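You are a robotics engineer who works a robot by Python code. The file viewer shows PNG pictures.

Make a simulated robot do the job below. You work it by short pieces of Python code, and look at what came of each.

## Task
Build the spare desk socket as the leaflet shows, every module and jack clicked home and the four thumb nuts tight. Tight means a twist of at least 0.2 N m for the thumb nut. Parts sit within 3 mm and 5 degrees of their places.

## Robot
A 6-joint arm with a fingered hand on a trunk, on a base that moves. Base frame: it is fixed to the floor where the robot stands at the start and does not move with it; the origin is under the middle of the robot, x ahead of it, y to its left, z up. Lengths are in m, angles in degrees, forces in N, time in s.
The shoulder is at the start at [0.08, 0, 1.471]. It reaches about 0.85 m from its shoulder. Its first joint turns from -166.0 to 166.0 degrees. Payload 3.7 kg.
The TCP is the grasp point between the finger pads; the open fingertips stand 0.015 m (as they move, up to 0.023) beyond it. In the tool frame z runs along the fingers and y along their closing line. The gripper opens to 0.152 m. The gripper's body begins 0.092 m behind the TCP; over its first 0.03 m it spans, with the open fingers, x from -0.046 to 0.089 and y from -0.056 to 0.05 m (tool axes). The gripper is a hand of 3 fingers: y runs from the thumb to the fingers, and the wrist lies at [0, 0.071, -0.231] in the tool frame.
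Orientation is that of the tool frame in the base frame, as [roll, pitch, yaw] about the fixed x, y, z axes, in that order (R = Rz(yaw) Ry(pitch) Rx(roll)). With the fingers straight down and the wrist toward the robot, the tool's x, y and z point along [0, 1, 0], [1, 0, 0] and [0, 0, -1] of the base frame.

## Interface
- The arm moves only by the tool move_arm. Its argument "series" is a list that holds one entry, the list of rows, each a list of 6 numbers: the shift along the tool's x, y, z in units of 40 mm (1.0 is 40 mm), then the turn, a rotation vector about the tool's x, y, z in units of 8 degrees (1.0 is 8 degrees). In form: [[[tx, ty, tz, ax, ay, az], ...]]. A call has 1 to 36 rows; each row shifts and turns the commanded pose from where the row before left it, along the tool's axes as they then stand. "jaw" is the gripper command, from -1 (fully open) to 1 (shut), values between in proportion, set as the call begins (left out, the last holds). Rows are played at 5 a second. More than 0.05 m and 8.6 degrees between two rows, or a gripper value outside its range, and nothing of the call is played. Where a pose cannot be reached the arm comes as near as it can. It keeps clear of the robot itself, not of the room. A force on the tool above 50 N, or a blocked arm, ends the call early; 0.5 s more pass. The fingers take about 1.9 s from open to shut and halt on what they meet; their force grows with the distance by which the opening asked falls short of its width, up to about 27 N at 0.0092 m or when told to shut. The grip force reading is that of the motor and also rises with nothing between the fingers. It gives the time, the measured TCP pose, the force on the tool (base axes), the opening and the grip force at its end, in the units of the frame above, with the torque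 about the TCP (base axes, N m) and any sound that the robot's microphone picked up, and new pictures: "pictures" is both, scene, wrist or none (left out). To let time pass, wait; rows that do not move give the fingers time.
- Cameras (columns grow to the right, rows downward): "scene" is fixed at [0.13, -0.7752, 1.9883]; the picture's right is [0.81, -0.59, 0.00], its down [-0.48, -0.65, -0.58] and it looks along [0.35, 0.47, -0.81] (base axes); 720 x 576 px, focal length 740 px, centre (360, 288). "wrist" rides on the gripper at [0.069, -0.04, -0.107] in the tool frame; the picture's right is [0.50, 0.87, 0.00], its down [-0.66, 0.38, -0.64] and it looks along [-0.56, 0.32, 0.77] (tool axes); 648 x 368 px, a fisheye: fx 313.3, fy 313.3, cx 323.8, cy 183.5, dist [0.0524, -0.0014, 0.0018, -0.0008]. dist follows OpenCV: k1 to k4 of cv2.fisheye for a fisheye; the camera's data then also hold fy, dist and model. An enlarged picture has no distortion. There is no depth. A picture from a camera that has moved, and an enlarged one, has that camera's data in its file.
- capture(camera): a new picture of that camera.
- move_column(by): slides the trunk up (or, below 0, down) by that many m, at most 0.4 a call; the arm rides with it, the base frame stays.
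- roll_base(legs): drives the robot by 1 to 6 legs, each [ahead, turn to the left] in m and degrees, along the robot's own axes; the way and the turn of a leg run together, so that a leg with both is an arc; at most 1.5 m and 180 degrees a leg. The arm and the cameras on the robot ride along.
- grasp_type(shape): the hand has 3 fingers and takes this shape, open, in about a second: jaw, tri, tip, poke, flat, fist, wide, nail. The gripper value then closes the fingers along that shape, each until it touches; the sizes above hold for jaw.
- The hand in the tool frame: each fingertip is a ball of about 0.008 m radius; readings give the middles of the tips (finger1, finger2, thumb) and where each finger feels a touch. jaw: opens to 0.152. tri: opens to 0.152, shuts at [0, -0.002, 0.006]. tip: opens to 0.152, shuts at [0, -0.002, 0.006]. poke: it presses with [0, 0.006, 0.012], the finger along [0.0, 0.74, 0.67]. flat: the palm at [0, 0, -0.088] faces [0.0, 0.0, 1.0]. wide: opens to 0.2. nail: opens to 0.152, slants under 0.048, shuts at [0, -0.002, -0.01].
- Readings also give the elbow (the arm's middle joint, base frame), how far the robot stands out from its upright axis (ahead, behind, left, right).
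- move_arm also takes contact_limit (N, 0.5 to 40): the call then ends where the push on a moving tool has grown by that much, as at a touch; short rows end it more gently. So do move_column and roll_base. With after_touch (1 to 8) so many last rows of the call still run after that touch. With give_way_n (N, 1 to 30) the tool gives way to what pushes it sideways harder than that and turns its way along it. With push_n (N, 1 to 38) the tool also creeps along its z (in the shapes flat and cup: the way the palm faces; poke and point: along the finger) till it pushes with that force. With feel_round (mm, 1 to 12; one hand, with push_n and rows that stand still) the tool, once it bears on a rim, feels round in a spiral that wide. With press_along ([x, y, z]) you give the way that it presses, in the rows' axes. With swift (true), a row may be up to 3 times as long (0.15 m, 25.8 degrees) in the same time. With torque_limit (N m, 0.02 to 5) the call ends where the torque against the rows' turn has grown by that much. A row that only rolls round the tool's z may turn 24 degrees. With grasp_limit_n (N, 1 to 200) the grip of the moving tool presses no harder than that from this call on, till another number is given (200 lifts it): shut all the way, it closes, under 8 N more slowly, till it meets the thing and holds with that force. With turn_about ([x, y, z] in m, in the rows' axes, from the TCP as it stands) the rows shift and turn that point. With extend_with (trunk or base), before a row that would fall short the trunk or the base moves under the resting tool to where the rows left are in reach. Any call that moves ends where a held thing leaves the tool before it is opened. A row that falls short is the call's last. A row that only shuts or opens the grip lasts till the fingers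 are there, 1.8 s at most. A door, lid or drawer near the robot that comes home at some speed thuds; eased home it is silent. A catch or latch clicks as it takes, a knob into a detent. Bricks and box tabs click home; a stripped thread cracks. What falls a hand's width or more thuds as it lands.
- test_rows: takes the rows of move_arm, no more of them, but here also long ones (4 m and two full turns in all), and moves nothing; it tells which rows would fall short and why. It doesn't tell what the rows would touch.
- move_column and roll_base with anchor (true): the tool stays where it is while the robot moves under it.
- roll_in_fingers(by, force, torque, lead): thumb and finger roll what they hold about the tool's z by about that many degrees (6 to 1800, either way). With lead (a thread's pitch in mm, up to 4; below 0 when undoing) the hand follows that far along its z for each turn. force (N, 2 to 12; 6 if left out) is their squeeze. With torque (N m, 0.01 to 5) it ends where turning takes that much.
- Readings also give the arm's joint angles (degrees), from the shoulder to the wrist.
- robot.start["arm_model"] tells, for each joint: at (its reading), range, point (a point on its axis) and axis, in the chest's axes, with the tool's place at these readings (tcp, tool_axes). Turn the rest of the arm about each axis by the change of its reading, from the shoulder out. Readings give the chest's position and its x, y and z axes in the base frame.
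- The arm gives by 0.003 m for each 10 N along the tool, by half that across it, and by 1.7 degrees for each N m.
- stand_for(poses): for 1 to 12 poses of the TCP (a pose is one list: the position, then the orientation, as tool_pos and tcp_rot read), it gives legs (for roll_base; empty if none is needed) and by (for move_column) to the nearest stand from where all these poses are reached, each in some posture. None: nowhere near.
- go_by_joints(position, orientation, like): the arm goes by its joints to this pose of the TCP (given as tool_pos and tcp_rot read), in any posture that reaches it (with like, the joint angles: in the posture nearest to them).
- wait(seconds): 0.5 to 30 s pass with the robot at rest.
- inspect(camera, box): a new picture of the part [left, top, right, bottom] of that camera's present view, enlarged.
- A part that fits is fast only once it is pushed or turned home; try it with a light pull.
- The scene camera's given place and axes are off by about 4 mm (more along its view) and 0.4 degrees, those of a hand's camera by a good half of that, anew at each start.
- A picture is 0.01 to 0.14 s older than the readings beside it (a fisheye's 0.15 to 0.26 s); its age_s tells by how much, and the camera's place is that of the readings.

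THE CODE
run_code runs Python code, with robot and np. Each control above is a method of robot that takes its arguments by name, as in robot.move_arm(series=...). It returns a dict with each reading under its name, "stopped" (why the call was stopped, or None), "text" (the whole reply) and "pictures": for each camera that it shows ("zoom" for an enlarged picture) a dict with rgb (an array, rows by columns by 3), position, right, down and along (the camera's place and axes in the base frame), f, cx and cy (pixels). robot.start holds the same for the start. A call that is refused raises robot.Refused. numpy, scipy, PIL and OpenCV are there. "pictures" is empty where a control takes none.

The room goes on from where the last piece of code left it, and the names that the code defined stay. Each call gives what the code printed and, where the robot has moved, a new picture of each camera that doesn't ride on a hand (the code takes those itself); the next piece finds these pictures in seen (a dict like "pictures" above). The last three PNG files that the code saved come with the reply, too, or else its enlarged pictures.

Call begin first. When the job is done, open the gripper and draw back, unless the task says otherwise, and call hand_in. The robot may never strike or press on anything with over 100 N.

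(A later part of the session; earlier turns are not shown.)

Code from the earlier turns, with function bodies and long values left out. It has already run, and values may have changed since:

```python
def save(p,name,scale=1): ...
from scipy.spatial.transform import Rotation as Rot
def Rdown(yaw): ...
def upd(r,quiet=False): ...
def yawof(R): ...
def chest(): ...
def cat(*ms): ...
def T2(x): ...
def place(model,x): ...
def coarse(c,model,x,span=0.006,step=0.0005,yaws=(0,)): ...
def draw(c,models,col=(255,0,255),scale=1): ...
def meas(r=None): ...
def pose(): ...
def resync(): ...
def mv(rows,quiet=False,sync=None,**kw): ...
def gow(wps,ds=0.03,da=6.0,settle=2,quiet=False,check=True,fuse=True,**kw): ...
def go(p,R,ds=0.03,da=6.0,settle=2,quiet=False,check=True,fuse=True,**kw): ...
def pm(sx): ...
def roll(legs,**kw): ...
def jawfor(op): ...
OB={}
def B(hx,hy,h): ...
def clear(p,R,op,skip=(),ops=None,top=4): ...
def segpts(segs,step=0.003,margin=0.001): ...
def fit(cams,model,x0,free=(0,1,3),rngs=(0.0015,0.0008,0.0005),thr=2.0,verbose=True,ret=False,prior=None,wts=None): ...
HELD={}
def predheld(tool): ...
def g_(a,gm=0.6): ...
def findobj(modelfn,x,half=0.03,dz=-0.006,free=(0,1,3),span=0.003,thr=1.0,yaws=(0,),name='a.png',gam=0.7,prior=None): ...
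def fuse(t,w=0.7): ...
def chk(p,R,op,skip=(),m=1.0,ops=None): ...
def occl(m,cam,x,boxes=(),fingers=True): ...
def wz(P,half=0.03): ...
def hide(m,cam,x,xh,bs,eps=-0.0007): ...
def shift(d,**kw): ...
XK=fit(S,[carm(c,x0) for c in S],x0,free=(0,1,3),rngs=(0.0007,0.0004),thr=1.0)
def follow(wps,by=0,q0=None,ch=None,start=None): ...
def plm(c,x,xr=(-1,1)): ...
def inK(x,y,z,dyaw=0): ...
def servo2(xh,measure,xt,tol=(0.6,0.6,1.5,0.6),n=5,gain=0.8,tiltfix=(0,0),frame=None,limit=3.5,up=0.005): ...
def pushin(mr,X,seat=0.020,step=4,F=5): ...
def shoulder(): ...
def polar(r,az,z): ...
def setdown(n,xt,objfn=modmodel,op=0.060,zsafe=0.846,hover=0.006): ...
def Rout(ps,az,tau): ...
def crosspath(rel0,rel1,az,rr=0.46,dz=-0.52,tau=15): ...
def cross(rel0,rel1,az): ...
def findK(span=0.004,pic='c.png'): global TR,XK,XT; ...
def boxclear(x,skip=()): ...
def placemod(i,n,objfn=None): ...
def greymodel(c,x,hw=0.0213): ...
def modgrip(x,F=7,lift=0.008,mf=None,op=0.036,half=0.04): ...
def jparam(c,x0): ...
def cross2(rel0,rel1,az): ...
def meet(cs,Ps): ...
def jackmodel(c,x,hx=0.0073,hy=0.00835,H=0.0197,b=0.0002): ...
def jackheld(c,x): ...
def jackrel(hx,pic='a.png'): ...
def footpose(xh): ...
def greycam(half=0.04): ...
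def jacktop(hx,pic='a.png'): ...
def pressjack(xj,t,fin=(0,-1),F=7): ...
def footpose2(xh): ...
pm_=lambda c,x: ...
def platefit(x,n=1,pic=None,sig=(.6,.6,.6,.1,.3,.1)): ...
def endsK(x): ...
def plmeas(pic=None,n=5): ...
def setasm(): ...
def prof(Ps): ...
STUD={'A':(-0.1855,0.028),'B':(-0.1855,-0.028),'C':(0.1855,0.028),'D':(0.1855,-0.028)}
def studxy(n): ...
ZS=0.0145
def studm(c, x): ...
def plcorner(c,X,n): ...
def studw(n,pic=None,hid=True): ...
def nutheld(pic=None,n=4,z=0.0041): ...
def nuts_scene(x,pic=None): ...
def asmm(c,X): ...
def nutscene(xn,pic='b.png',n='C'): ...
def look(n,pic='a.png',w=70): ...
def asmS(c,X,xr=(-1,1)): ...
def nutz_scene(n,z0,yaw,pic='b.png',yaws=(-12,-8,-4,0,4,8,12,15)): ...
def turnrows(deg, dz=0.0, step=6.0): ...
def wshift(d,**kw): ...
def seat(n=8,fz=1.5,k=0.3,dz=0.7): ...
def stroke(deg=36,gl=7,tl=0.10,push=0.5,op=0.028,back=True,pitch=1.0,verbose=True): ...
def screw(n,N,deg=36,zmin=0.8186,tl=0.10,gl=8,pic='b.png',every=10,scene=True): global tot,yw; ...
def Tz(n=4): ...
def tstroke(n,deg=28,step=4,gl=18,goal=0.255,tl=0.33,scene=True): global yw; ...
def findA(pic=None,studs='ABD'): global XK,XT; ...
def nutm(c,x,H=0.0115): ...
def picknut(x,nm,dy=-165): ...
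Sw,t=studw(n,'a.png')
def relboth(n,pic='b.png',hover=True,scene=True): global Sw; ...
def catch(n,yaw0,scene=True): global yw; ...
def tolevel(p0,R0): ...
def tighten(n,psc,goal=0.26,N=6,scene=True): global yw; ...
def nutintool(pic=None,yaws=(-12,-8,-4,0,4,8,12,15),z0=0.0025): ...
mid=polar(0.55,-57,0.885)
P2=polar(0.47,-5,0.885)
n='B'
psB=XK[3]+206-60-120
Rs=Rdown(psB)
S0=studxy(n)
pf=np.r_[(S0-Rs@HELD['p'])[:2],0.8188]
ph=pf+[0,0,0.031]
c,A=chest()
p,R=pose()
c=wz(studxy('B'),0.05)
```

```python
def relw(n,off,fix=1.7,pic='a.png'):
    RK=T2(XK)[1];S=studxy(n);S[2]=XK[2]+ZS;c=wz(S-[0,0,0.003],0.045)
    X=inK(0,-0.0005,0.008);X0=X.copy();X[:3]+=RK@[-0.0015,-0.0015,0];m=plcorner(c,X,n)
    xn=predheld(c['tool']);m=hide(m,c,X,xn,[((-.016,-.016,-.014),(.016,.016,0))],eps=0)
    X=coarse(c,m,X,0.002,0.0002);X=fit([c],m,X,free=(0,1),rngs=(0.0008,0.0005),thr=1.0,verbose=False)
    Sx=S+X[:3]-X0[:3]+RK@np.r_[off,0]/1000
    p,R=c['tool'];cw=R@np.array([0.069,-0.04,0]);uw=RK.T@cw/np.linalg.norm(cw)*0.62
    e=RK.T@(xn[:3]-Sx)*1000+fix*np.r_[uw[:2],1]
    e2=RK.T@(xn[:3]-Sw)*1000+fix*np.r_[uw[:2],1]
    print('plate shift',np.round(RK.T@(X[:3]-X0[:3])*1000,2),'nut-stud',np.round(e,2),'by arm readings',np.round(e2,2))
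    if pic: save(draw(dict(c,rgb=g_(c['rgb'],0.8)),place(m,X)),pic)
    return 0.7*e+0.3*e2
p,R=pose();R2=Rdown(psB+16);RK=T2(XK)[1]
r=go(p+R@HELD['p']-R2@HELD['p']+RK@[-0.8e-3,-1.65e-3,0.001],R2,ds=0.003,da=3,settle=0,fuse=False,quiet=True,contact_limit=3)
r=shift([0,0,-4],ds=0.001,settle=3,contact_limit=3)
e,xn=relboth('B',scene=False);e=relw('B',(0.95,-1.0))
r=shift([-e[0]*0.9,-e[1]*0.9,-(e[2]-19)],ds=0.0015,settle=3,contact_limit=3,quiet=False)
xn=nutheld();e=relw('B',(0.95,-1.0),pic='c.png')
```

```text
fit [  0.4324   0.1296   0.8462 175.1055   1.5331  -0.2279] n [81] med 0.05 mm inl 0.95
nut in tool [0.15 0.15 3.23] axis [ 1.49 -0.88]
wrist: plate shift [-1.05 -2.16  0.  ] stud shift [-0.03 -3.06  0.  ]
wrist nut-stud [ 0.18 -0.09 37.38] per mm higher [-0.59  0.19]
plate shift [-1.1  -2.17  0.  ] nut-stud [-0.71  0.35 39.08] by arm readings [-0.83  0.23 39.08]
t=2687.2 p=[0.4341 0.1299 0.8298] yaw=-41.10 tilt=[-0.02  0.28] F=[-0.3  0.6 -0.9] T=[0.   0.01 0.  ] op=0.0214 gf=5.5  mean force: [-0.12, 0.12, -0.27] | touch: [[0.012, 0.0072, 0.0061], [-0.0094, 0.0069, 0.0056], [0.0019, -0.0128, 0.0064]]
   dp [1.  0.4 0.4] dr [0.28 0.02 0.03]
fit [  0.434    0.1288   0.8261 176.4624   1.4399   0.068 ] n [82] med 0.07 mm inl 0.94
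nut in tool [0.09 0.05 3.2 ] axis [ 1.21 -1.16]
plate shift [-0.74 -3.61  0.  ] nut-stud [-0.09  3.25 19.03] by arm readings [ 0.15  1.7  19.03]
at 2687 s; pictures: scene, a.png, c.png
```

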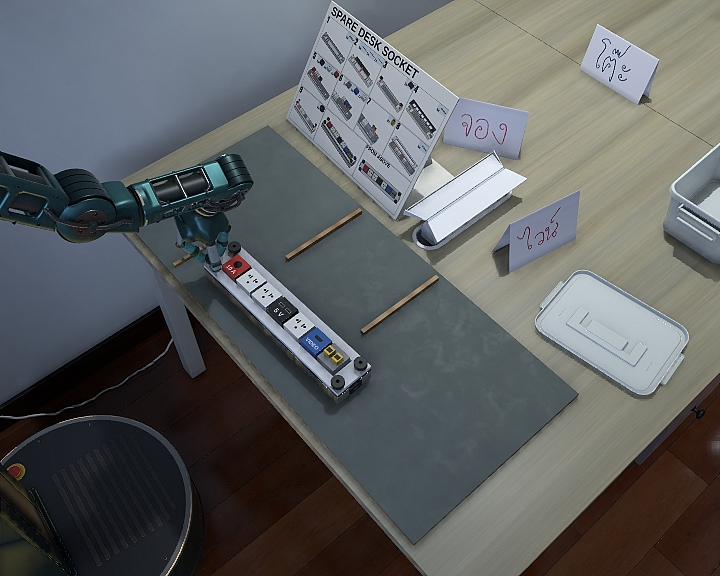

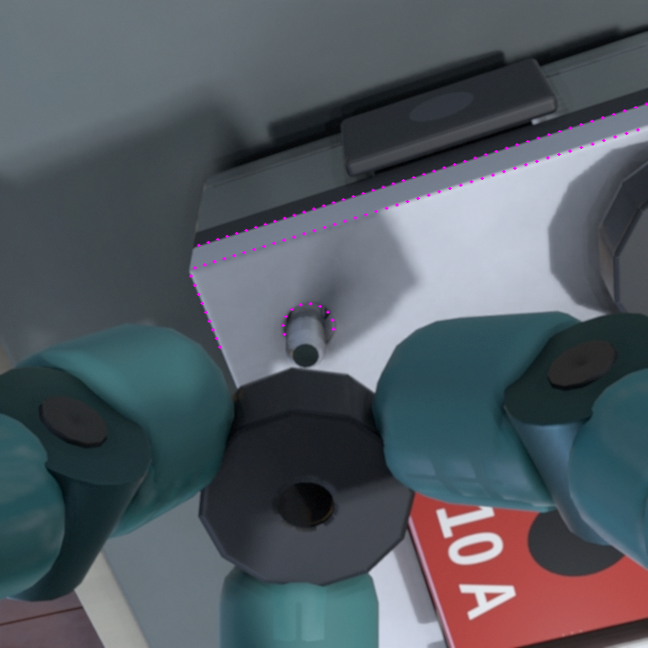

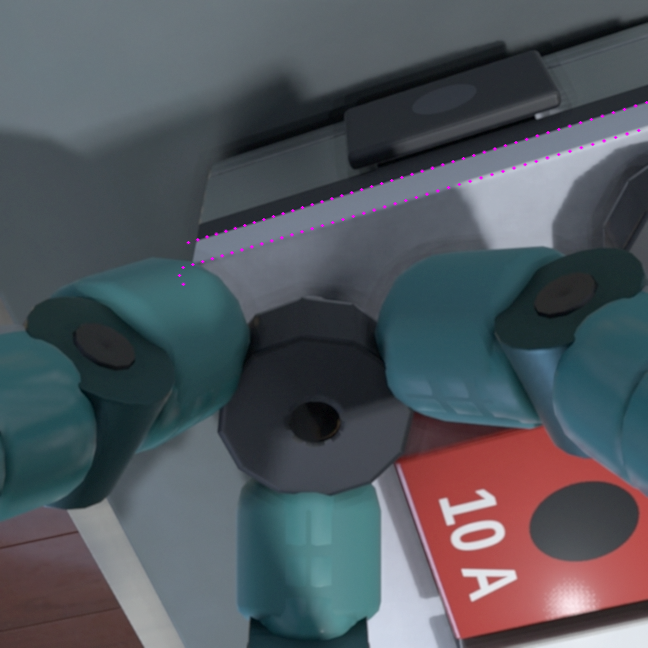

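```python
def plcorner(c,X,n):
    sx,sy=np.sign(STUD[n]);m=plm(c,X,(0.168,1) if sx>0 else (-1,-0.168))
    v=segpts([((sx*0.1995,sy*0.0418,-0.0005),(sx*0.1995,sy*0.0418,-0.0075))],0.0003,0.0002)
    return cat(m,occl(v,c,X))
e=relw('B',(0.95,-1.0),pic=None)
r=shift([0,-1.5,-1.2],ds=0.0005,settle=3,contact_limit=3,quiet=False)
e=relw('B',(0.95,-1.0),pic='c.png')
```

```text
plate shift [-0.74 -1.25  0.  ] nut-stud [-0.08  0.9  19.03] by arm readings [ 0.15  1.7  19.03]
t=2689.1 p=[0.4327 0.1296 0.8282] yaw=-41.10 tilt=[-0.02  0.28] F=[-0.6  0.6 -0.3] T=[ 0.   -0.01  0.03] op=0.0214 gf=6.1  mean force: [0.08, 0.11, 0.13] | touch: [[0.0125, 0.0071, 0.0063], [-0.0098, 0.0073, 0.0062], [0.0022, -0.0121, 0.0057]]
   dp [ 1.   0.3 -0. ] dr [0.28 0.02 0.03]
plate shift [-1.47 -1.11  0.  ] nut-stud [-0.63 -1.42 18.05] by arm readings [-1.12 -0.47 18.05]
at 2689 s; pictures: scene, c.png
```

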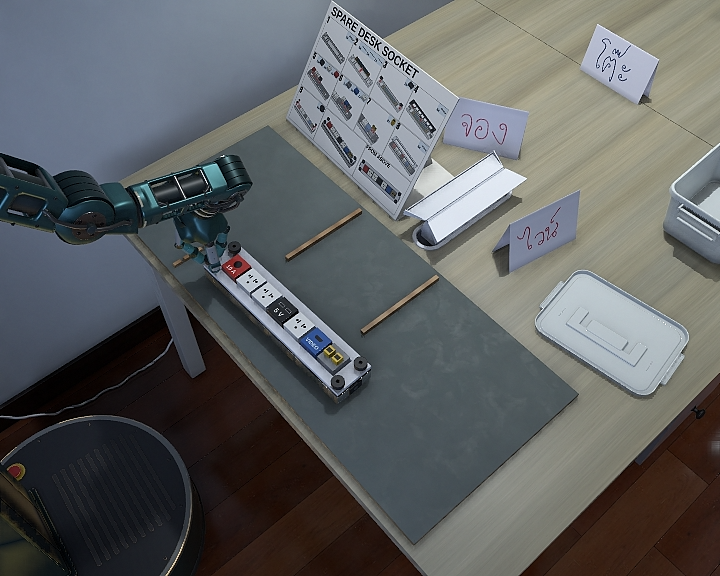

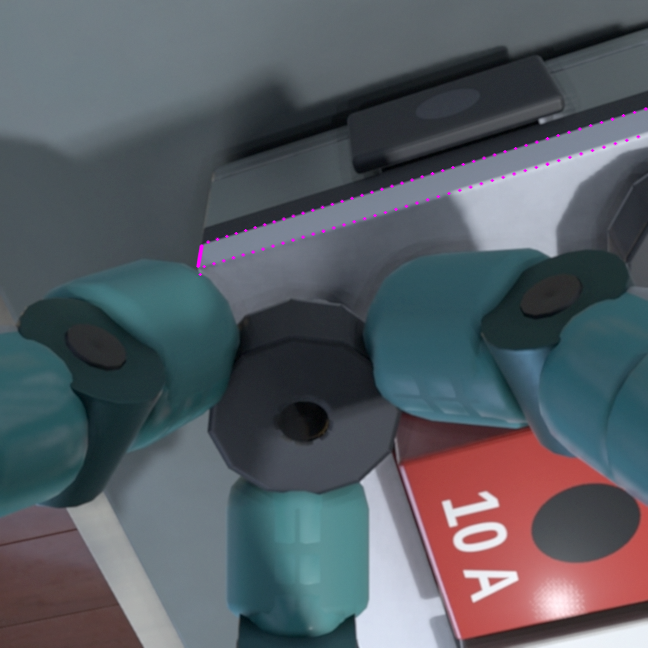

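```python
r=shift([0.5,0.7,-1.5],ds=0.0005,settle=3,contact_limit=3,quiet=False)
e=relw('B',(0.95,-1.0),pic=None)
if np.abs(e[:2]).max()>0.8:
    r=shift([-e[0]*0.6,-e[1]*0.6,-0.7],ds=0.0005,settle=3,contact_limit=3);e=relw('B',(0.95,-1.0),pic=None)
F=seat(n=14,fz=1.5)
xn=nutheld('a.png');e=relw('B',(0.95,-1.0),pic='c.png')
```

```text
t=2691.0 p=[0.432  0.1304 0.8277] yaw=-41.10 tilt=[-0.02  0.28] F=[-1.2  0.4  0.1] T=[-0.02  0.    0.  ] op=0.0214 gf=6.0  mean force: [-0.15, 0.02, -0.01] | touch: [[0.0117, 0.0076, 0.0066], [-0.0093, 0.007, 0.0058], [0.0016, -0.0117, 0.0057]]
   dp [-0.4  1.5  1. ] dr [0.28 0.02 0.03]
plate shift [-1.6  -1.59  0.  ] nut-stud [-0.65 -1.3  17.  ] by arm readings [-1.27 -0.83 17.  ]
plate shift [-2.09 -1.23  0.  ] nut-stud [ 0.35 -0.33 15.49] by arm readings [-0.76  0.5  15.49]
[ 0.   0.  -0.7] [ 0.    0.08 -0.2 ] False [] [] [0.4337, 0.1319, 0.8256] 0.0214
[ 0.   0.  -0.7] [-0.17  0.   -0.08] False [] [] [0.4329, 0.1301, 0.8237] 0.0221
[ 0.   0.  -0.7] [-0.18 -0.2  -0.08] False [] [] [0.4329, 0.1301, 0.8237] 0.0221
[ 0.   0.  -0.7] [-0.15 -0.2  -0.11] False [] [] [0.4331, 0.13, 0.8239] 0.0221
[ 0.   0.  -0.7] [ 0.02 -0.09 -0.03] False [] [] [0.4331, 0.13, 0.8239] 0.0222
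[ 0.   0.  -0.7] [-0.83  0.31  0.42] False [] [] [0.4323, 0.1293, 0.8209] 0.0214
[-0.25  0.09 -0.7 ] [-0.28  0.23  2.27] False [] [] [0.4321, 0.1294, 0.8207] 0.0214
fit [  0.4317   0.1285   0.8177 174.645    1.2087   0.7848] n [80] med 0.11 mm inl 0.90
nut in tool [-0.32  0.45  3.21] axis [ 0.67 -1.54]
plate shift [-1.6  -2.17  0.  ] nut-stud [ 0.88 -0.52 10.59] by arm readings [ 0.25 -0.63 10.59]
at 2712 s; pictures: scene, a.png, c.png
```

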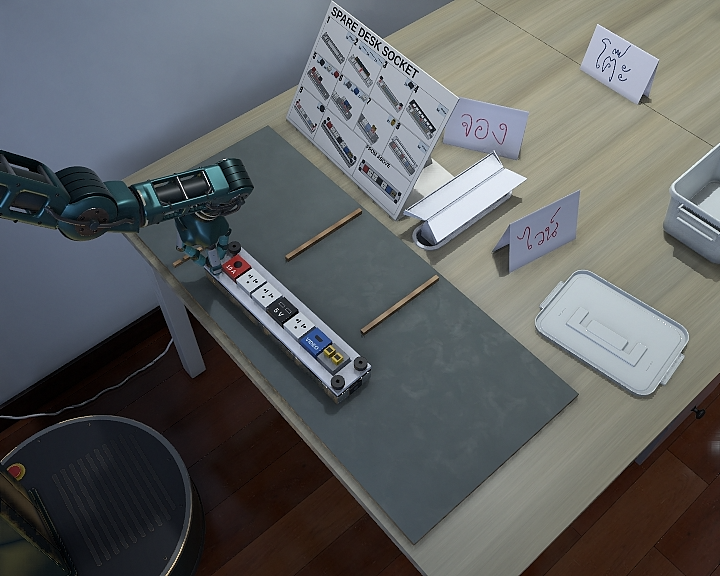

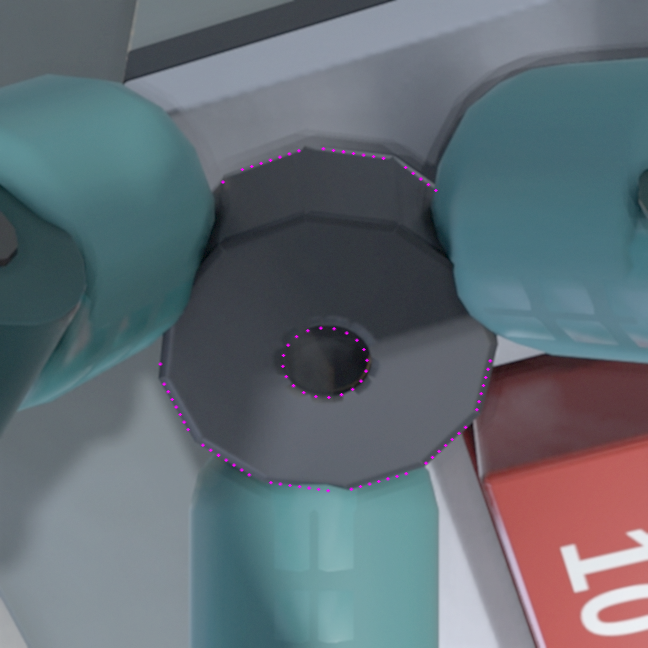

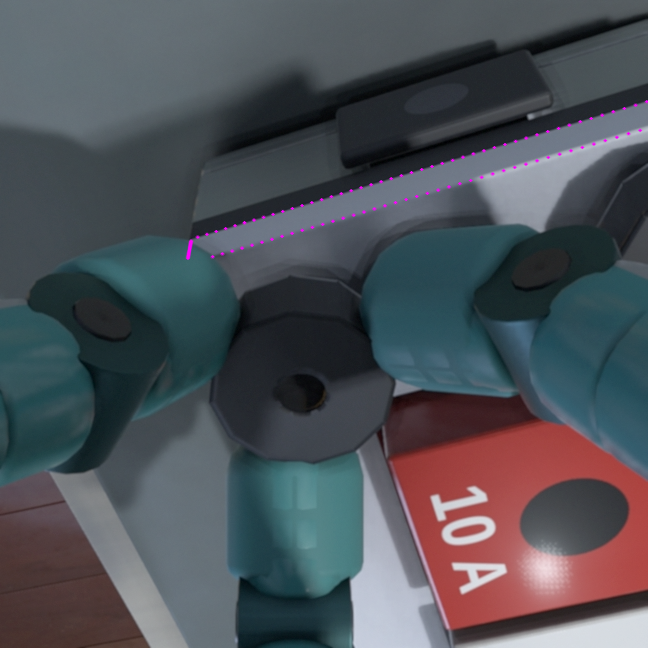

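```python
ok,p0,R0=catch('B',xn[3],scene=False);print(ok)
if ok:
    mv([[0]*6]*2,jaw=jawfor(0.028),quiet=True)
    p,R=pose();r=go(p+[0,0,-0.0005],Rdown(psB+17.5),da=6,settle=3,fuse=False,check=False)
    nutintool('a.png');tot=36
    zm=pose()[0][2]-0.0018
    res=screw('B',15,zmin=zm,scene=False);nutintool('c.png')
```

```text
t=2715.3 p=[0.4324 0.1294 0.8211] yaw=-77.00 tilt=[-0.02  0.1 ] F=[-1.   0.8  0.2] T=[ 0.05 -0.02 -0.01] op=0.0220 gf=5.9  mean force: [-0.82, 1.0, 0.3] | touch: [[0.0121, 0.0071, 0.0054], [-0.0091, 0.0076, 0.0067], [0.0019, -0.0124, 0.0059]]
   dp [-0.5  0.8  0.1] dr [0.1  0.02 0.13]
[]
pull [-0.83, 0.75, 0.28] [0.4324, 0.1294, 0.8211] []
pull [-1.48, 1.73, -1.72] [0.4338, 0.1286, 0.8214] []
True
t=2723.4 p=[0.433  0.13   0.8207] yaw=-39.40 tilt=[ 0.08 -0.06] F=[0.  1.2 0.1] T=[ 0.01 -0.01  0.01] op=0.0266 gf=0.1  mean force: [0.25, -0.08, 0.02]
   dp [ 0.1  1.4 -0.1] dr [-0.06 -0.08  0.23]
nut in tool [0.12 0.45 2.5 ] deeper by -0.46, side 0.21, yaw 21.5 (to flats -14.1)
2727   72 F0=[0.  0.3 0.1] F=[-1.5  2.1  0. ] Tz=-0.01 op=0.0196 gf=8.2 z=0.8208  
2733  108 F0=[0.5 0.5 0.2] F=[0.9 1.3 0. ] Tz=0.02 op=0.0173 gf=5.5 z=0.8207  
2739  144 F0=[ 0.5 -0.3  0.1] F=[ 0.9 -0.6  0.1] Tz=0.04 op=0.0207 gf=8.1 z=0.8206  
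2745  180 F0=[ 0.5 -0.2  0.2] F=[0.2 0.3 0.2] Tz=-0.01 op=0.0226 gf=6.1 z=0.8205  
2752  216 F0=[0.2 0.2 0.3] F=[0.1 0.2 0.1] Tz=0.02 op=0.0197 gf=5.9 z=0.8204  
2757  252 F0=[-0.   0.5  0.1] F=[-0.1  3.6  0.1] Tz=0.02 op=0.0183 gf=8.1 z=0.8203  
2764  288 F0=[ 0.4  0.1 -0.1] F=[ 0.   0.2 -0.3] Tz=0.03 op=0.0212 gf=6.0 z=0.8202  
2770  324 F0=[ 0.3 -0.1  0.3] F=[-0.2  0.6  0.1] Tz=0.04 op=0.0196 gf=7.6 z=0.8201  
2777  360 F0=[-0.4 -0.4  0.1] F=[-2.   1.9 -0. ] Tz=0.00 op=0.0219 gf=7.5 z=0.8200  
2783  396 F0=[-0.2  0.6  0.5] F=[ 0.   0.2 -0. ] Tz=0.04 op=0.0215 gf=5.9 z=0.8199  
2789  432 F0=[0.1 0.5 0.4] F=[0.9 0.7 0.1] Tz=0.02 op=0.0210 gf=8.1 z=0.8198  
2796  468 F0=[ 0.6 -0.1  0. ] F=[ 0.  -0.1  0.3] Tz=0.01 op=0.0205 gf=7.9 z=0.8197  
2802  504 F0=[-0.   0.   0.2] F=[-0.2  0.1  0.2] Tz=0.05 op=0.0206 gf=8.4 z=0.8196  
2808  540 F0=[0.1 0.3 0. ] F=[-0.5  3.2  0. ] Tz=0.05 op=0.0215 gf=8.0 z=0.8195  
2815  576 F0=[-0.1  0.7  0.1] F=[ 0.8  1.1 -0.1] Tz=0.02 op=0.0187 gf=5.3 z=0.8194  
nut in tool [-1.01 -0.18  2.5 ] deeper by -1.38, side -0.90, yaw 9.8 (to flats 4.2)
at 2818 s; pictures: scene, a.png, c.png
```

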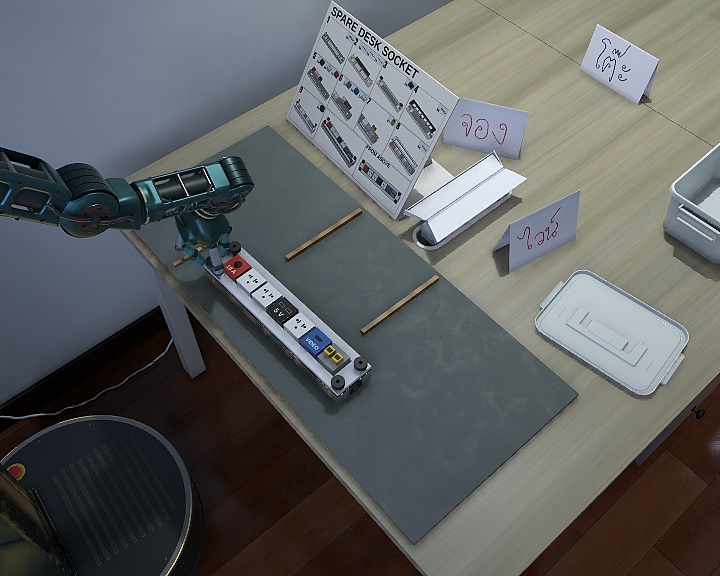

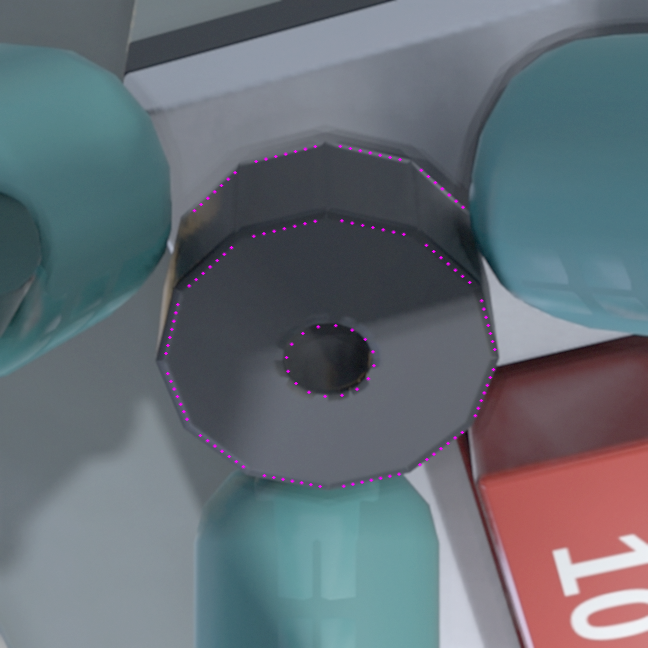

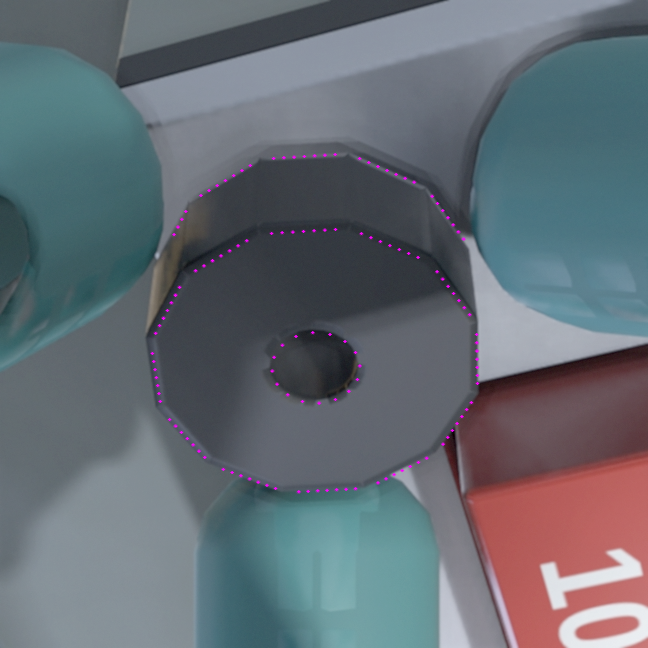

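```python
res=screw('B',34,zmin=zm-0.0002,scene=False)
```

```text
2821  612 F0=[0.1 0.1 0.1] F=[ 1.8 -1.7 -0. ] Tz=0.01 op=0.0232 gf=8.6 z=0.8193  
2827  648 F0=[ 0.3 -0.4 -0. ] F=[-1.1 -0.4 -0.3] Tz=0.00 op=0.0226 gf=7.4 z=0.8192  
2833  684 F0=[-0.8  0.5  0.1] F=[-0.1  0.2 -0.2] Tz=0.03 op=0.0220 gf=7.7 z=0.8191  
2839  720 F0=[-0.1  0.6  0.3] F=[ 0.2  0.7 -0.1] Tz=0.01 op=0.0199 gf=5.5 z=0.8190  
2845  756 F0=[ 0.7 -0.2 -0. ] F=[ 0.2 -0.  -0.1] Tz=0.01 op=0.0216 gf=5.6 z=0.8189  
2852  792 F0=[0.6 0.1 0.2] F=[-0.3 -0.   0.1] Tz=0.01 op=0.0212 gf=7.9 z=0.8188  
2858  828 F0=[0.2 0.  0.4] F=[0.2 0.3 0.2] Tz=0.02 op=0.0195 gf=7.3 z=0.8188  
2864  864 F0=[-0.6  0.6  0.3] F=[ 2.2  2.  -0. ] Tz=0.01 op=0.0186 gf=8.0 z=0.8188  
2870  900 F0=[0.2 0.3 0.3] F=[0.5 0.1 0.2] Tz=0.03 op=0.0203 gf=5.0 z=0.8188  
2876  936 F0=[-0.2 -0.2  0.3] F=[ 0.1 -0.3  0.3] Tz=0.03 op=0.0226 gf=7.9 z=0.8188  
2882  972 F0=[ 0.  -0.2  0.5] F=[-0.9 -1.8 -0.4] Tz=-0.01 op=0.0231 gf=8.3 z=0.8188  
2887 1008 F0=[-0.4  0.3  0.4] F=[0.8 1.4 0.1] Tz=0.01 op=0.0219 gf=8.4 z=0.8188  
2893 1044 F0=[-0.2  0.7 -0. ] F=[0.4 0.8 0.1] Tz=0.02 op=0.0206 gf=5.3 z=0.8188  
2900 1080 F0=[0.2 0.3 0.2] F=[0.4 0.1 0. ] Tz=0.00 op=0.0189 gf=5.6 z=0.8188  
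2906 1116 F0=[-0.2 -0.8  0.2] F=[-0.7  0.1  0.3] Tz=0.02 op=0.0214 gf=5.4 z=0.8188  
2913 1152 F0=[-0.8 -0.   0.1] F=[0.5 2.1 0.2] Tz=0.02 op=0.0203 gf=7.8 z=0.8188  
2919 1188 F0=[-0.2  0.9  0.2] F=[ 0.5  0.4 -0. ] Tz=0.03 op=0.0202 gf=6.0 z=0.8188  
2925 1224 F0=[-0.   0.3  0.2] F=[-0.3  0.1 -0.4] Tz=-0.02 op=0.0205 gf=8.1 z=0.8188  
2932 1260 F0=[-0.4 -0.1  0.2] F=[0.1 0.1 0.3] Tz=0.03 op=0.0179 gf=5.3 z=0.8188  
2938 1296 F0=[-0.3 -0.   0.2] F=[-0.   0.4  0. ] Tz=0.01 op=0.0216 gf=8.5 z=0.8188  
2944 1332 F0=[0.  0.5 0.4] F=[0.5 0.1 1.8] Tz=0.02 op=0.0206 gf=6.7 z=0.8188  
2950 1368 F0=[0.  0.3 0.1] F=[-1.4  1.2  0.2] Tz=0.01 op=0.0193 gf=6.3 z=0.8188  
2956 1404 F0=[ 0.  -0.4  0.2] F=[-0.2 -0.5  0.3] Tz=0.01 op=0.0213 gf=6.6 z=0.8188  
2962 1440 F0=[-0.3 -0.2  0.1] F=[-2.2  0.7  0.3] Tz=0.02 op=0.0203 gf=8.1 z=0.8188  
2970 1476 F0=[-0.7  0.4 -0. ] F=[ 0.2  3.2 -0. ] Tz=0.00 op=0.0218 gf=7.9 z=0.8188  
2976 1512 F0=[-0.5  1.3  0.1] F=[ 0.1  1.  -0. ] Tz=0.03 op=0.0197 gf=5.6 z=0.8188  
2983 1548 F0=[0.6 0.2 0.4] F=[ 0.2 -0.2  0.2] Tz=0.02 op=0.0208 gf=5.5 z=0.8188  
2989 1584 F0=[0.3 0.  0.2] F=[ 0.3  0.  -0.2] Tz=0.11 op=0.0210 gf=8.4 z=0.8188  stopped in row 7: the torque grew by the amount asked; the commanded pose is now the measured one
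at 2989 s; pictures: scene
```

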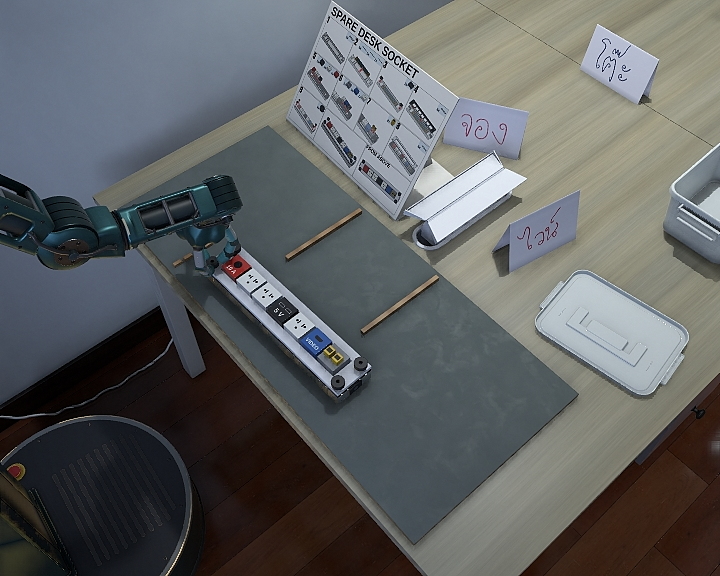

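```python
mv([[0]*6]*2,jaw=jawfor(0.028),quiet=True)
p,R=pose();r=go(p,Rot.from_euler('z',15,degrees=True).as_matrix()@R,da=6,settle=3,fuse=False,check=False)
Tm=tighten('B',psB,N=5,scene=False)
```

```text
t=2991.6 p=[0.4333 0.13   0.82  ] yaw=-60.50 tilt=[-0.06  0.31] F=[-0.4  0.4 -0.2] T=[0.02 0.   0.  ] op=0.0266 gf=0.0  mean force: [0.36, -0.02, -0.16]
   dp [-0.2 -0.2 -0.4] dr [ 0.19 -0.12 -0.3 ]
nut in tool [ 1.27 -0.92  2.51] deeper by 1.87, side -0.40, yaw 8.7 (to flats -5.7)
stroke 0 start 1 phase -10
closed [0.48, -0.78, 0.05] 26.7 0.0207
  yaw -60.0 T=[-0.023  0.017  0.103] F=[-1.2 -3.3  0.1] op=0.0207 gf=27.0  
  yaw -64.2 T=[0.007 0.01  0.127] F=[-0.4 -3.1  0.2] op=0.0206 gf=27.1  
  yaw -67.9 T=[0.    0.013 0.12 ] F=[-0.1 -3.   0. ] op=0.0211 gf=27.1  
  yaw -72.1 T=[-0.003  0.007  0.143] F=[ 0.7 -2.4  0.7] op=0.0209 gf=26.3  
back [-0.08, -0.2, 0.13] None
nut in tool [ 1.89 -0.45  2.5 ] deeper by 2.29, side 0.32, yaw 26.5 (to flats 7.8)
nut in tool [ 1.87 -0.44  2.5 ] deeper by 2.27, side 0.31, yaw 26.7 (to flats 8.0)
stroke 1 start 15 phase -6
closed [-0.47, 0.01, 0.11] 27.0 0.021
  yaw -46.1 T=[ 0.033 -0.02   0.137] F=[-2.3  1.3  0.1] op=0.0210 gf=26.9  
  yaw -50.1 T=[ 0.007 -0.003  0.163] F=[-2.4  1.8  0. ] op=0.0211 gf=27.2  
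  yaw -53.7 T=[0.037 0.02  0.147] F=[-2.   2.6 -0.8] op=0.0208 gf=26.7  
  yaw -58.1 T=[0.03 0.02 0.18] F=[ 0.2  2.8 -0.5] op=0.0211 gf=26.7  
  yaw -62.2 T=[0.033 0.    0.223] F=[0.6 1.9 0.5] op=0.0210 gf=26.6  
  yaw -66.0 T=[0.023 0.03  0.19 ] F=[ 0.1  3.6 -0.2] op=0.0208 gf=26.9  
  yaw -70.1 T=[0.033 0.023 0.187] F=[ 0.1  3.7 -0.6] op=0.0204 gf=27.0  
back [-0.12, -0.03, -0.07] None
nut in tool [1.56 0.29 2.5 ] deeper by 1.38, side 0.80, yaw 3.0 (to flats 0.3)
nut in tool [1.56 0.29 2.5 ] deeper by 1.38, side 0.80, yaw 3.0 (to flats 0.4)
stroke 2 start 15 phase 0
closed [0.6, 0.69, 0.03] 18.7 0.0205
  yaw -46.1 T=[-0.013  0.027  0.1  ] F=[ 0.4 -0.6 -0. ] op=0.0204 gf=27.0  
  yaw -50.0 T=[0.01 0.   0.21] F=[ 1.8 -2.   0. ] op=0.0203 gf=26.9  
  yaw -53.8 T=[-0.003 -0.033  0.207] F=[ 1.9 -2.1  0.1] op=0.0203 gf=27.3  
  yaw -58.0 T=[-0.03  -0.013  0.233] F=[-0.7 -2.7 -0.4] op=0.0196 gf=27.0  
  yaw -62.0 T=[0.017 0.    0.223] F=[-1.8 -2.5  0.3] op=0.0196 gf=26.9  
  yaw -65.9 T=[-0.013  0.     0.243] F=[-1.5 -2.1  0.4] op=0.0196 gf=26.4  
  yaw -70.0 T=[-0.02  -0.05   0.253] F=[-1.4 -1.7 -2.8] op=0.0199 gf=27.0  
back [0.13, -0.06, -0.24] None
nut in tool [ 2.6  -0.48  2.5 ] deeper by 3.17, side 0.65, yaw 18.8 (to flats -13.9)
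nut in tool [ 2.6  -0.47  2.5 ] deeper by 3.17, side 0.66, yaw 19.4 (to flats -13.4)
stroke 3 start 12 phase -10
closed [-0.68, -0.01, 0.01] 27.1 0.0219
  yaw -49.0 T=[0.037 0.003 0.25 ] F=[-2.2  2.2  0.5] op=0.0222 gf=27.0  
  yaw -53.0 T=[0.017 0.01  0.257] F=[-2.1  2.4 -0.1] op=0.0218 gf=26.8  
  yaw -57.0 T=[-0.033  0.05   0.257] F=[-1.4  2.6 -0.2] op=0.0223 gf=27.2  
  yaw -61.0 T=[0.01  0.03  0.283] F=[-0.   2.9  0.3] op=0.0221 gf=27.0  
  again 0.278
back [0.14, -0.21, -0.27] None
nut in tool [1.94 0.16 2.49] deeper by 1.94, side 0.87, yaw 10.7 (to flats 11.0)
at 3080 s; pictures: scene, a.png
```

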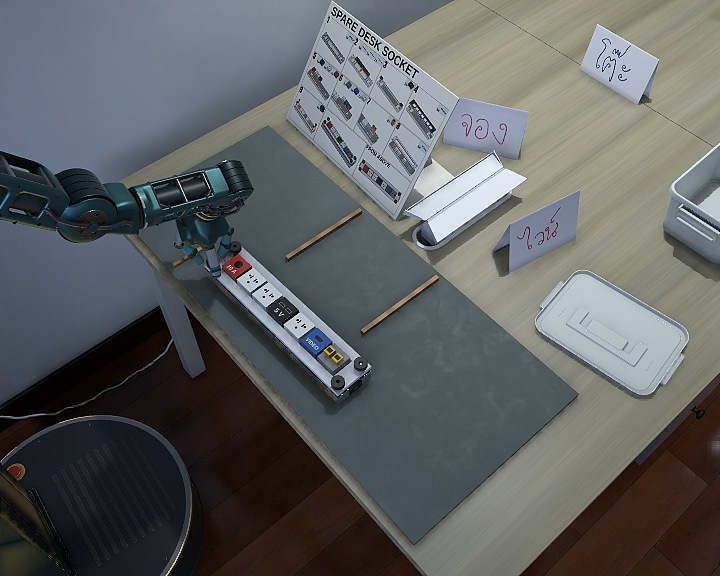

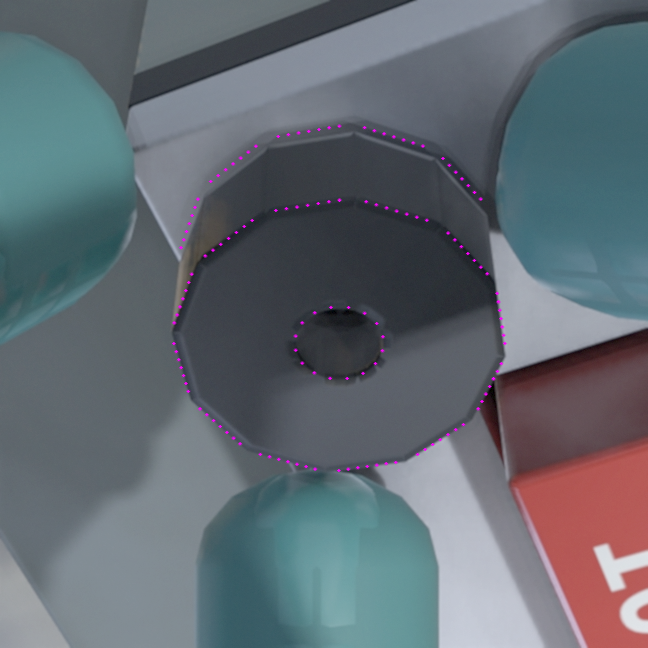

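```python
def recheck(n,psc,z=0.8200):
    p,R=pose();go(np.r_[p[:2],max(0.86,p[2])],R,ds=0.006,settle=1,contact_limit=3,quiet=True,jaw=jawfor(0.033))
    x=inK(STUD[n][0],STUD[n][1]-0.001,0.0213);Rs=Rdown(psc+3)
    go(np.r_[x[:2],0.86],Rs,ds=0.012,da=5,settle=1,quiet=True)
    go(np.r_[x[:2],0.842],Rs,ds=0.004,settle=3,quiet=True,contact_limit=3)
    x,t=findobj(nutm,x,half=0.025,dz=-0.004,span=0.004,yaws=np.arange(-15,15,4),name=None);fuse(t,1.0)
    g=np.r_[x[:2],z]-Rs@np.array([0.0003,0.0001,0])
    chk(g,Rs,0.033,skip=('asm','nut'+n),m=1.0)
    r=go(g+[0,0,0.006],Rs,ds=0.002,settle=2,contact_limit=3,fuse=False,quiet=True)
    r=go(g,Rs,ds=0.001,settle=4,contact_limit=3,fuse=False);assert not r['stopped']
    x,e=nutintool('c.png',z0=0.0042);print(e)
    if np.hypot(*e[:2])>0.9: wshift(np.r_[e[:2]*0.7,0])
recheck('A',XK[3]+154-180)
Tm=tighten('A',XK[3]+154-180,goal=0.245,N=1,scene=False)
```

```text
fit [   0.49      0.1375    0.8156 -103.5523    0.        0.    ] n [102] med 0.07 mm inl 0.97
TCP in object frame [ 1.7   0.75 26.04] yaw diff 357.38
clear [(9.8, 'mods', 'f2'), (49.2, 'comb2', 'th'), (72.0, 'rail1', 'f1')]
t=3091.5 p=[0.4915 0.1382 0.8204] yaw=-106.10 tilt=[ 0.23 -0.28] F=[ 0.7 -0.1 -0.4] T=[ 0.04 -0.01 -0.01] op=0.0344 gf=0.0  mean force: [0.2, 0.03, 0.18]
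   dp [1.7 0.5 0.4] dr [-0.28 -0.23  0.03]
nut in tool [-0.15  0.78  4.2 ] deeper by -1.01, side 0.37, yaw 16.8 (to flats -12.0)
[-0.6181 -0.5294  0.0002]
nut in tool [1.   0.07 2.5 ] deeper by 0.86, side 0.32, yaw 15.8 (to flats -13.1)
stroke 0 start 1 phase -11
closed [0.76, -0.19, 0.09] 19.2 0.0219
  yaw -111.8 T=[-0.023 -0.01   0.13 ] F=[3.8 0.8 0.5] op=0.0215 gf=27.3  
  yaw -115.5 T=[-0.063 -0.01   0.243] F=[ 3.7  0.9 -0.3] op=0.0220 gf=27.5  
  yaw -119.4 T=[-0.04  -0.007  0.243] F=[ 3.1  0.1 -0.1] op=0.0220 gf=26.8  
  yaw -123.4 T=[-0.02  -0.003  0.277] F=[ 2.4 -1.9 -0.3] op=0.0220 gf=26.4  
  again 0.279
back [-0.4, 0.23, 0.02] None
nut in tool [ 1.03 -0.71  2.5 ] deeper by 1.44, side -0.34, yaw 5.5 (to flats 8.4)
at 3113 s; pictures: scene, c.png, a.png
```

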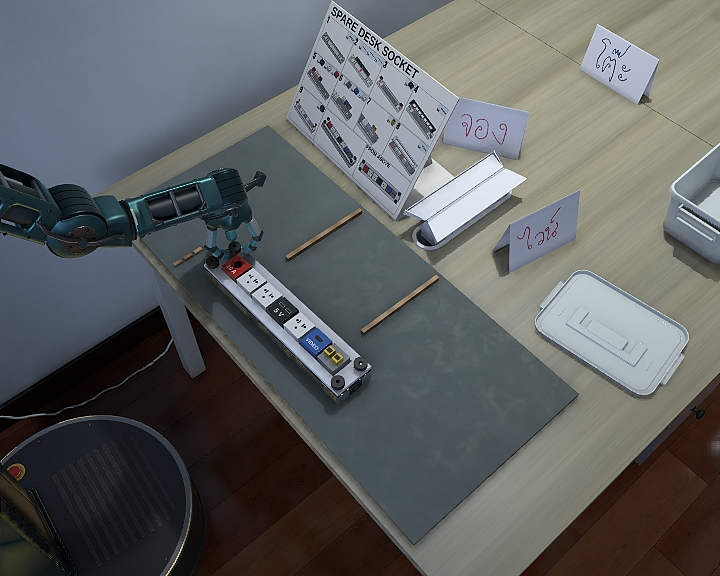

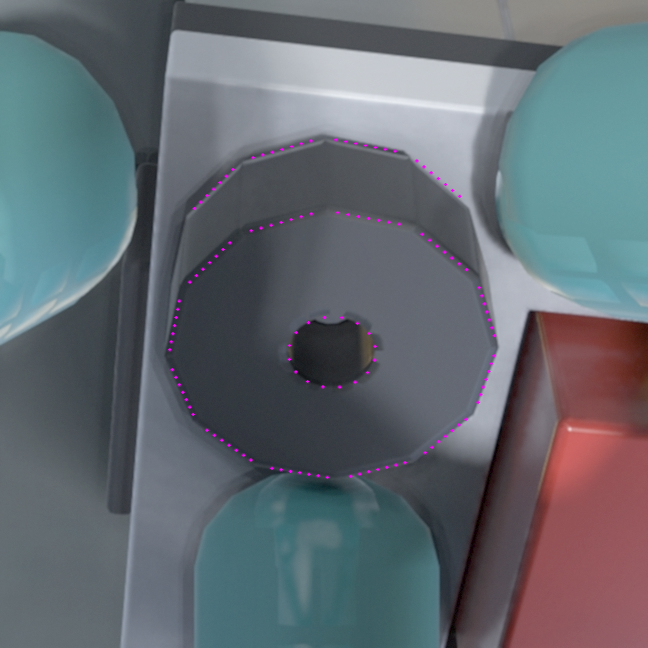

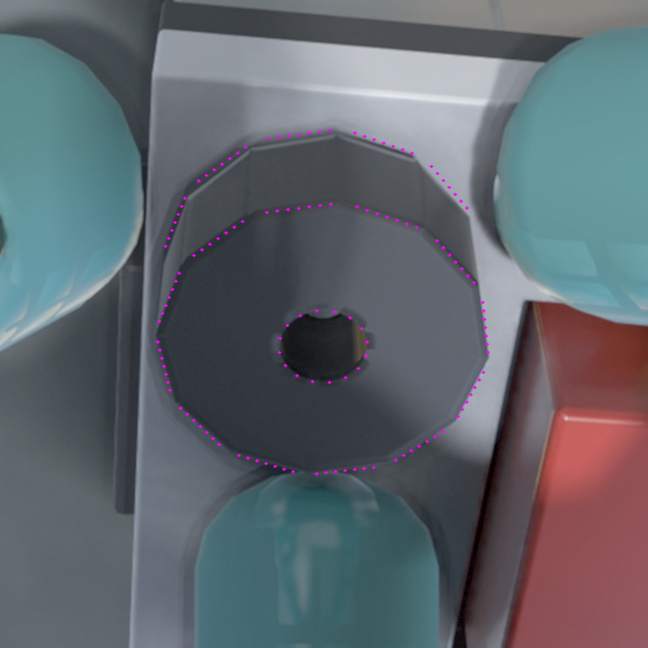

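```python
p,R=pose();go(np.r_[p[:2],0.885],R,ds=0.006,settle=1,contact_limit=3,quiet=True)
r=upd(robot.move_column(by=1.36-shoulder()[2],anchor=True));resync()
r=roll([[0.13,0]]);print(shoulder())
findA(None,studs='')
for n_,(a,b) in STUD.items(): OB['nut'+n_]=(inK(a,b-0.001,0.0215)[:4],B(0.013,0.013,0.0135))
psC=XK[3]+26-60
r=go(np.r_[studxy('C')[:2],0.885],Rdown(psC),ds=0.02,settle=1)
r=upd(robot.move_column(by=1.332-shoulder()[2],anchor=True));resync()
recheck('C',psC)
Tm=tighten('C',psC,goal=0.245,N=1,scene=False)
```

```text
t=3117.4 p=[0.4905 0.1372 0.8852] yaw=-107.90 tilt=[ 0.13 -0.25] F=[-0.5 -0.2 -0.6] T=[0.03 0.01 0.01] op=0.0341 gf=0.1  
t=3119.1 p=[0.6195 0.1374 0.8835] yaw=-108.00 tilt=[ 0.03 -0.22] F=[-1.  -0.7 -1.2] T=[ 0.   -0.01  0.  ] op=0.0341 gf=0.1  
[0.0702, 0.0875, -0.2] [0.0741, 0.0875, 1.3627] [0.653, 0.268, 0.304, 0.304]
[0.1541 0.0873 1.3626]
fit [  0.4858  -0.051    0.8023 -83.2839   0.       0.    ] n [772, 764] med 0.06 mm inl 0.88
plate ends moved [[0.36, 0.7], [0.36, -0.29]]
t=3123.2 p=[ 0.5316 -0.2326  0.8839] yaw=-117.00 tilt=[-0.04  0.58] F=[ 0.4 -0.1  0.1] T=[ 0.02 -0.01 -0.02] op=0.0341 gf=0.0  
   dp [-3.7 -0.6 -1.1] dr [0.58 0.04 0.28]
t=3124.3 p=[ 0.5326 -0.2327  0.885 ] yaw=-117.00 tilt=[0.14 0.27] F=[-0.6  0.2 -0.7] T=[ 0.01 -0.04 -0.01] op=0.0341 gf=0.0  
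fit [  0.5329  -0.232    0.8156 -77.9155   0.       0.    ] n [100] med 0.03 mm inl 0.93
TCP in object frame [ 0.97  1.15 26.67] yaw diff 323.31
clear [(4.0, 'nutD', 'f2'), (8.4, 'mods', 'th'), (71.2, 'rail2', 'th')]
t=3132.3 p=[ 0.5327 -0.2315  0.8195] yaw=-114.00 tilt=[-0.13 -0.05] F=[ 1.3 -0.7 -0.1] T=[-0.02  0.01  0.01] op=0.0341 gf=0.0  mean force: [-0.11, -0.09, 0.05]
   dp [ 0.   0.3 -0.5] dr [-0.05  0.13  0.28]
nut in tool [0.33 0.75 4.2 ] deeper by -0.41, side 0.58, yaw 12.3 (to flats -8.6)
[-0.2363 -0.6048  0.0009]
nut in tool [1.57 0.15 2.5 ] deeper by 1.49, side 0.68, yaw 12.5 (to flats -8.5)
stroke 0 start 5 phase -10
closed [-0.8, 0.7, 0.27] 26.7 0.0228
  yaw -115.7 T=[-0.023  0.02   0.14 ] F=[-2.   1.4  0. ] op=0.0228 gf=27.0  
  yaw -119.4 T=[-0.007 -0.023  0.21 ] F=[-0.3  0.5 -0.2] op=0.0228 gf=27.1  
  yaw -123.8 T=[ 0.007 -0.003  0.237] F=[-0.4  0.7 -3.3] op=0.0224 gf=27.1  
  yaw -127.5 T=[ 0.033 -0.02   0.243] F=[ 0.7  2.7 -0.6] op=0.0220 gf=26.9  
  yaw -131.5 T=[ 0.03  -0.003  0.27 ] F=[ 1.3  2.4 -0.1] op=0.0220 gf=27.0  
  again 0.255
back [-0.41, 0.12, -0.52] None
nut in tool [ 1.76 -0.12  2.5 ] deeper by 1.91, side 0.54, yaw 28.8 (to flats 5.7)
at 3161 s; pictures: scene, c.png, a.png
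```

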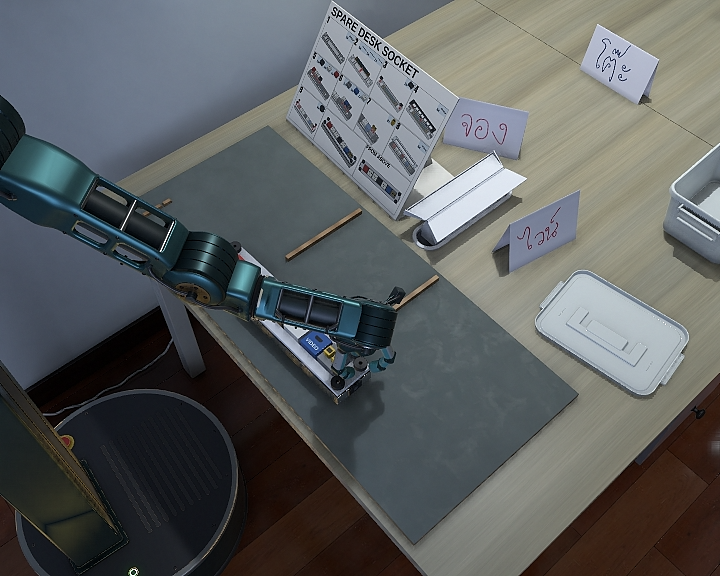

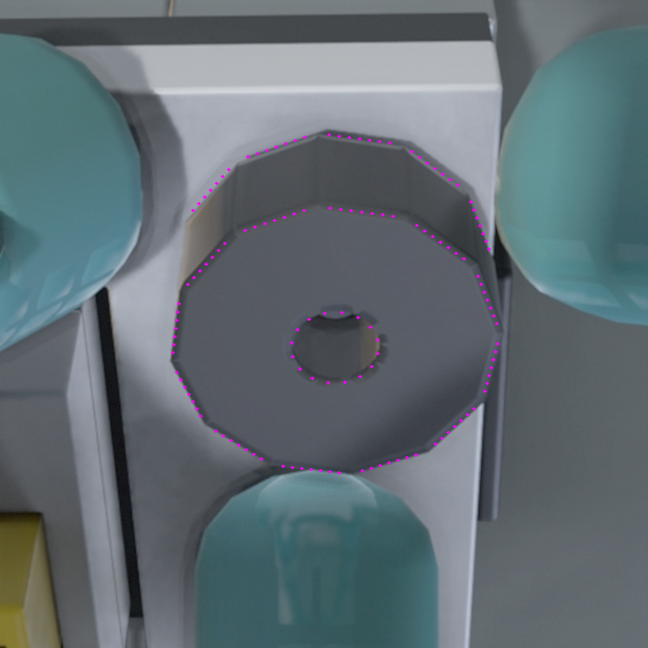

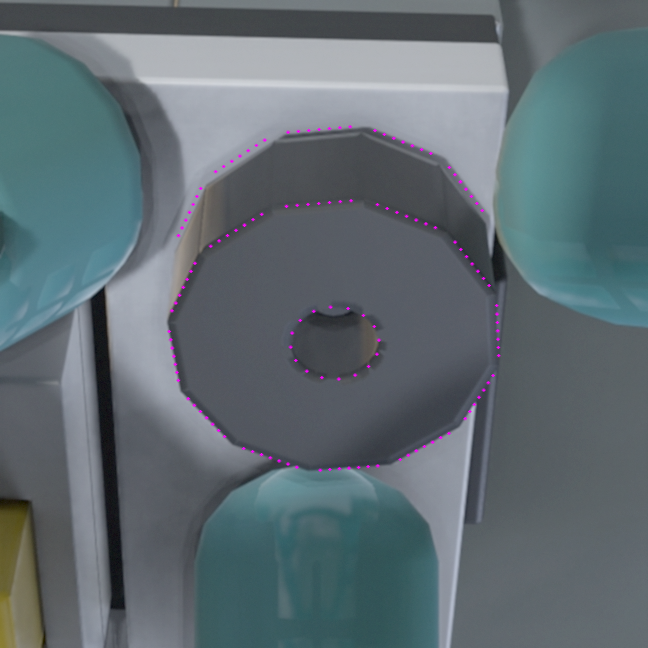

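```python
Tm=tighten('C',psC,goal=0.27,N=1,scene=False)
psD=XK[3]-26-60
recheck('D',psD)
Tm=tighten('D',psD,goal=0.27,N=1,scene=False)
```

```text
nut in tool [ 1.92 -0.18  2.5 ] deeper by 2.14, side 0.57, yaw 28.6 (to flats 5.6)
stroke 0 start 15 phase -4
closed [0.87, -0.47, 0.22] 27.6 0.0222
  yaw -105.5 T=[0.01  0.02  0.233] F=[ 2.8  1.4 -0.5] op=0.0222 gf=27.4  
  yaw -109.6 T=[ 0.003 -0.013  0.26 ] F=[ 3.9 -0.6  0.1] op=0.0223 gf=26.8  
  yaw -113.6 T=[0.003 0.01  0.267] F=[ 2.6 -1.5  0. ] op=0.0217 gf=26.5  
  yaw -117.6 T=[-0.003 -0.027  0.277] F=[ 0.2 -2.2 -0.3] op=0.0216 gf=27.2  
  again 0.260
  yaw -121.7 T=[ 0.   -0.01  0.31] F=[-0.2 -3.9 -0.3] op=0.0223 gf=26.5  
  again 0.299
back [-0.17, -0.12, 0.08] None
nut in tool [ 1.82 -0.22  2.5 ] deeper by 2.04, side 0.48, yaw 18.8 (to flats -14.1)
fit [   0.4774   -0.2385    0.8156 -100.7573    0.        0.    ] n [101] med 0.08 mm inl 0.82
TCP in object frame [-0.62  0.67 27.09] yaw diff 294.68
clear [(7.2, 'nutC', 'th'), (8.2, 'mods', 'th'), (109.5, 'rail2', 'th')]
t=3202.3 p=[ 0.4788 -0.2394  0.82  ] yaw=-166.00 tilt=[ 0.24 -0.15] F=[-0.6  0.1  0.2] T=[ 0.04  0.05 -0.02] op=0.0328 gf=0.2  mean force: [0.12, -0.1, -0.1]
   dp [ 1.4 -1.3  0. ] dr [-0.15 -0.24  0.28]
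nut in tool [0.35 0.3  4.2 ] deeper by -0.08, side 0.20, yaw 22.0 (to flats -7.0)
[-0.1844 -0.095  -0.0005]
nut in tool [ 1.65 -0.47  2.5 ] deeper by 2.02, side 0.18, yaw 20.3 (to flats -8.7)
stroke 0 start 5 phase -10
closed [1.06, 0.04, 0.08] 27.0 0.0217
  yaw -168.0 T=[0.04  0.007 0.127] F=[ 3.3  0.1 -0. ] op=0.0220 gf=26.7  
  yaw -171.8 T=[0.027 0.03  0.257] F=[ 2.6 -0.5 -0.1] op=0.0217 gf=27.1  
  yaw -175.9 T=[0.04  0.017 0.257] F=[-1.   0.8 -2.2] op=0.0218 gf=26.8  
  yaw -179.9 T=[ 0.01  -0.007  0.293] F=[ 0.7 -1.2 -2.7] op=0.0219 gf=27.0  
  again 0.282
back [0.03, 0.15, 0.1] None
nut in tool [ 0.62 -0.05  2.5 ] deeper by 0.49, side 0.03, yaw 12.3 (to flats 11.4)
at 3228 s; pictures: scene, c.png, a.png
```

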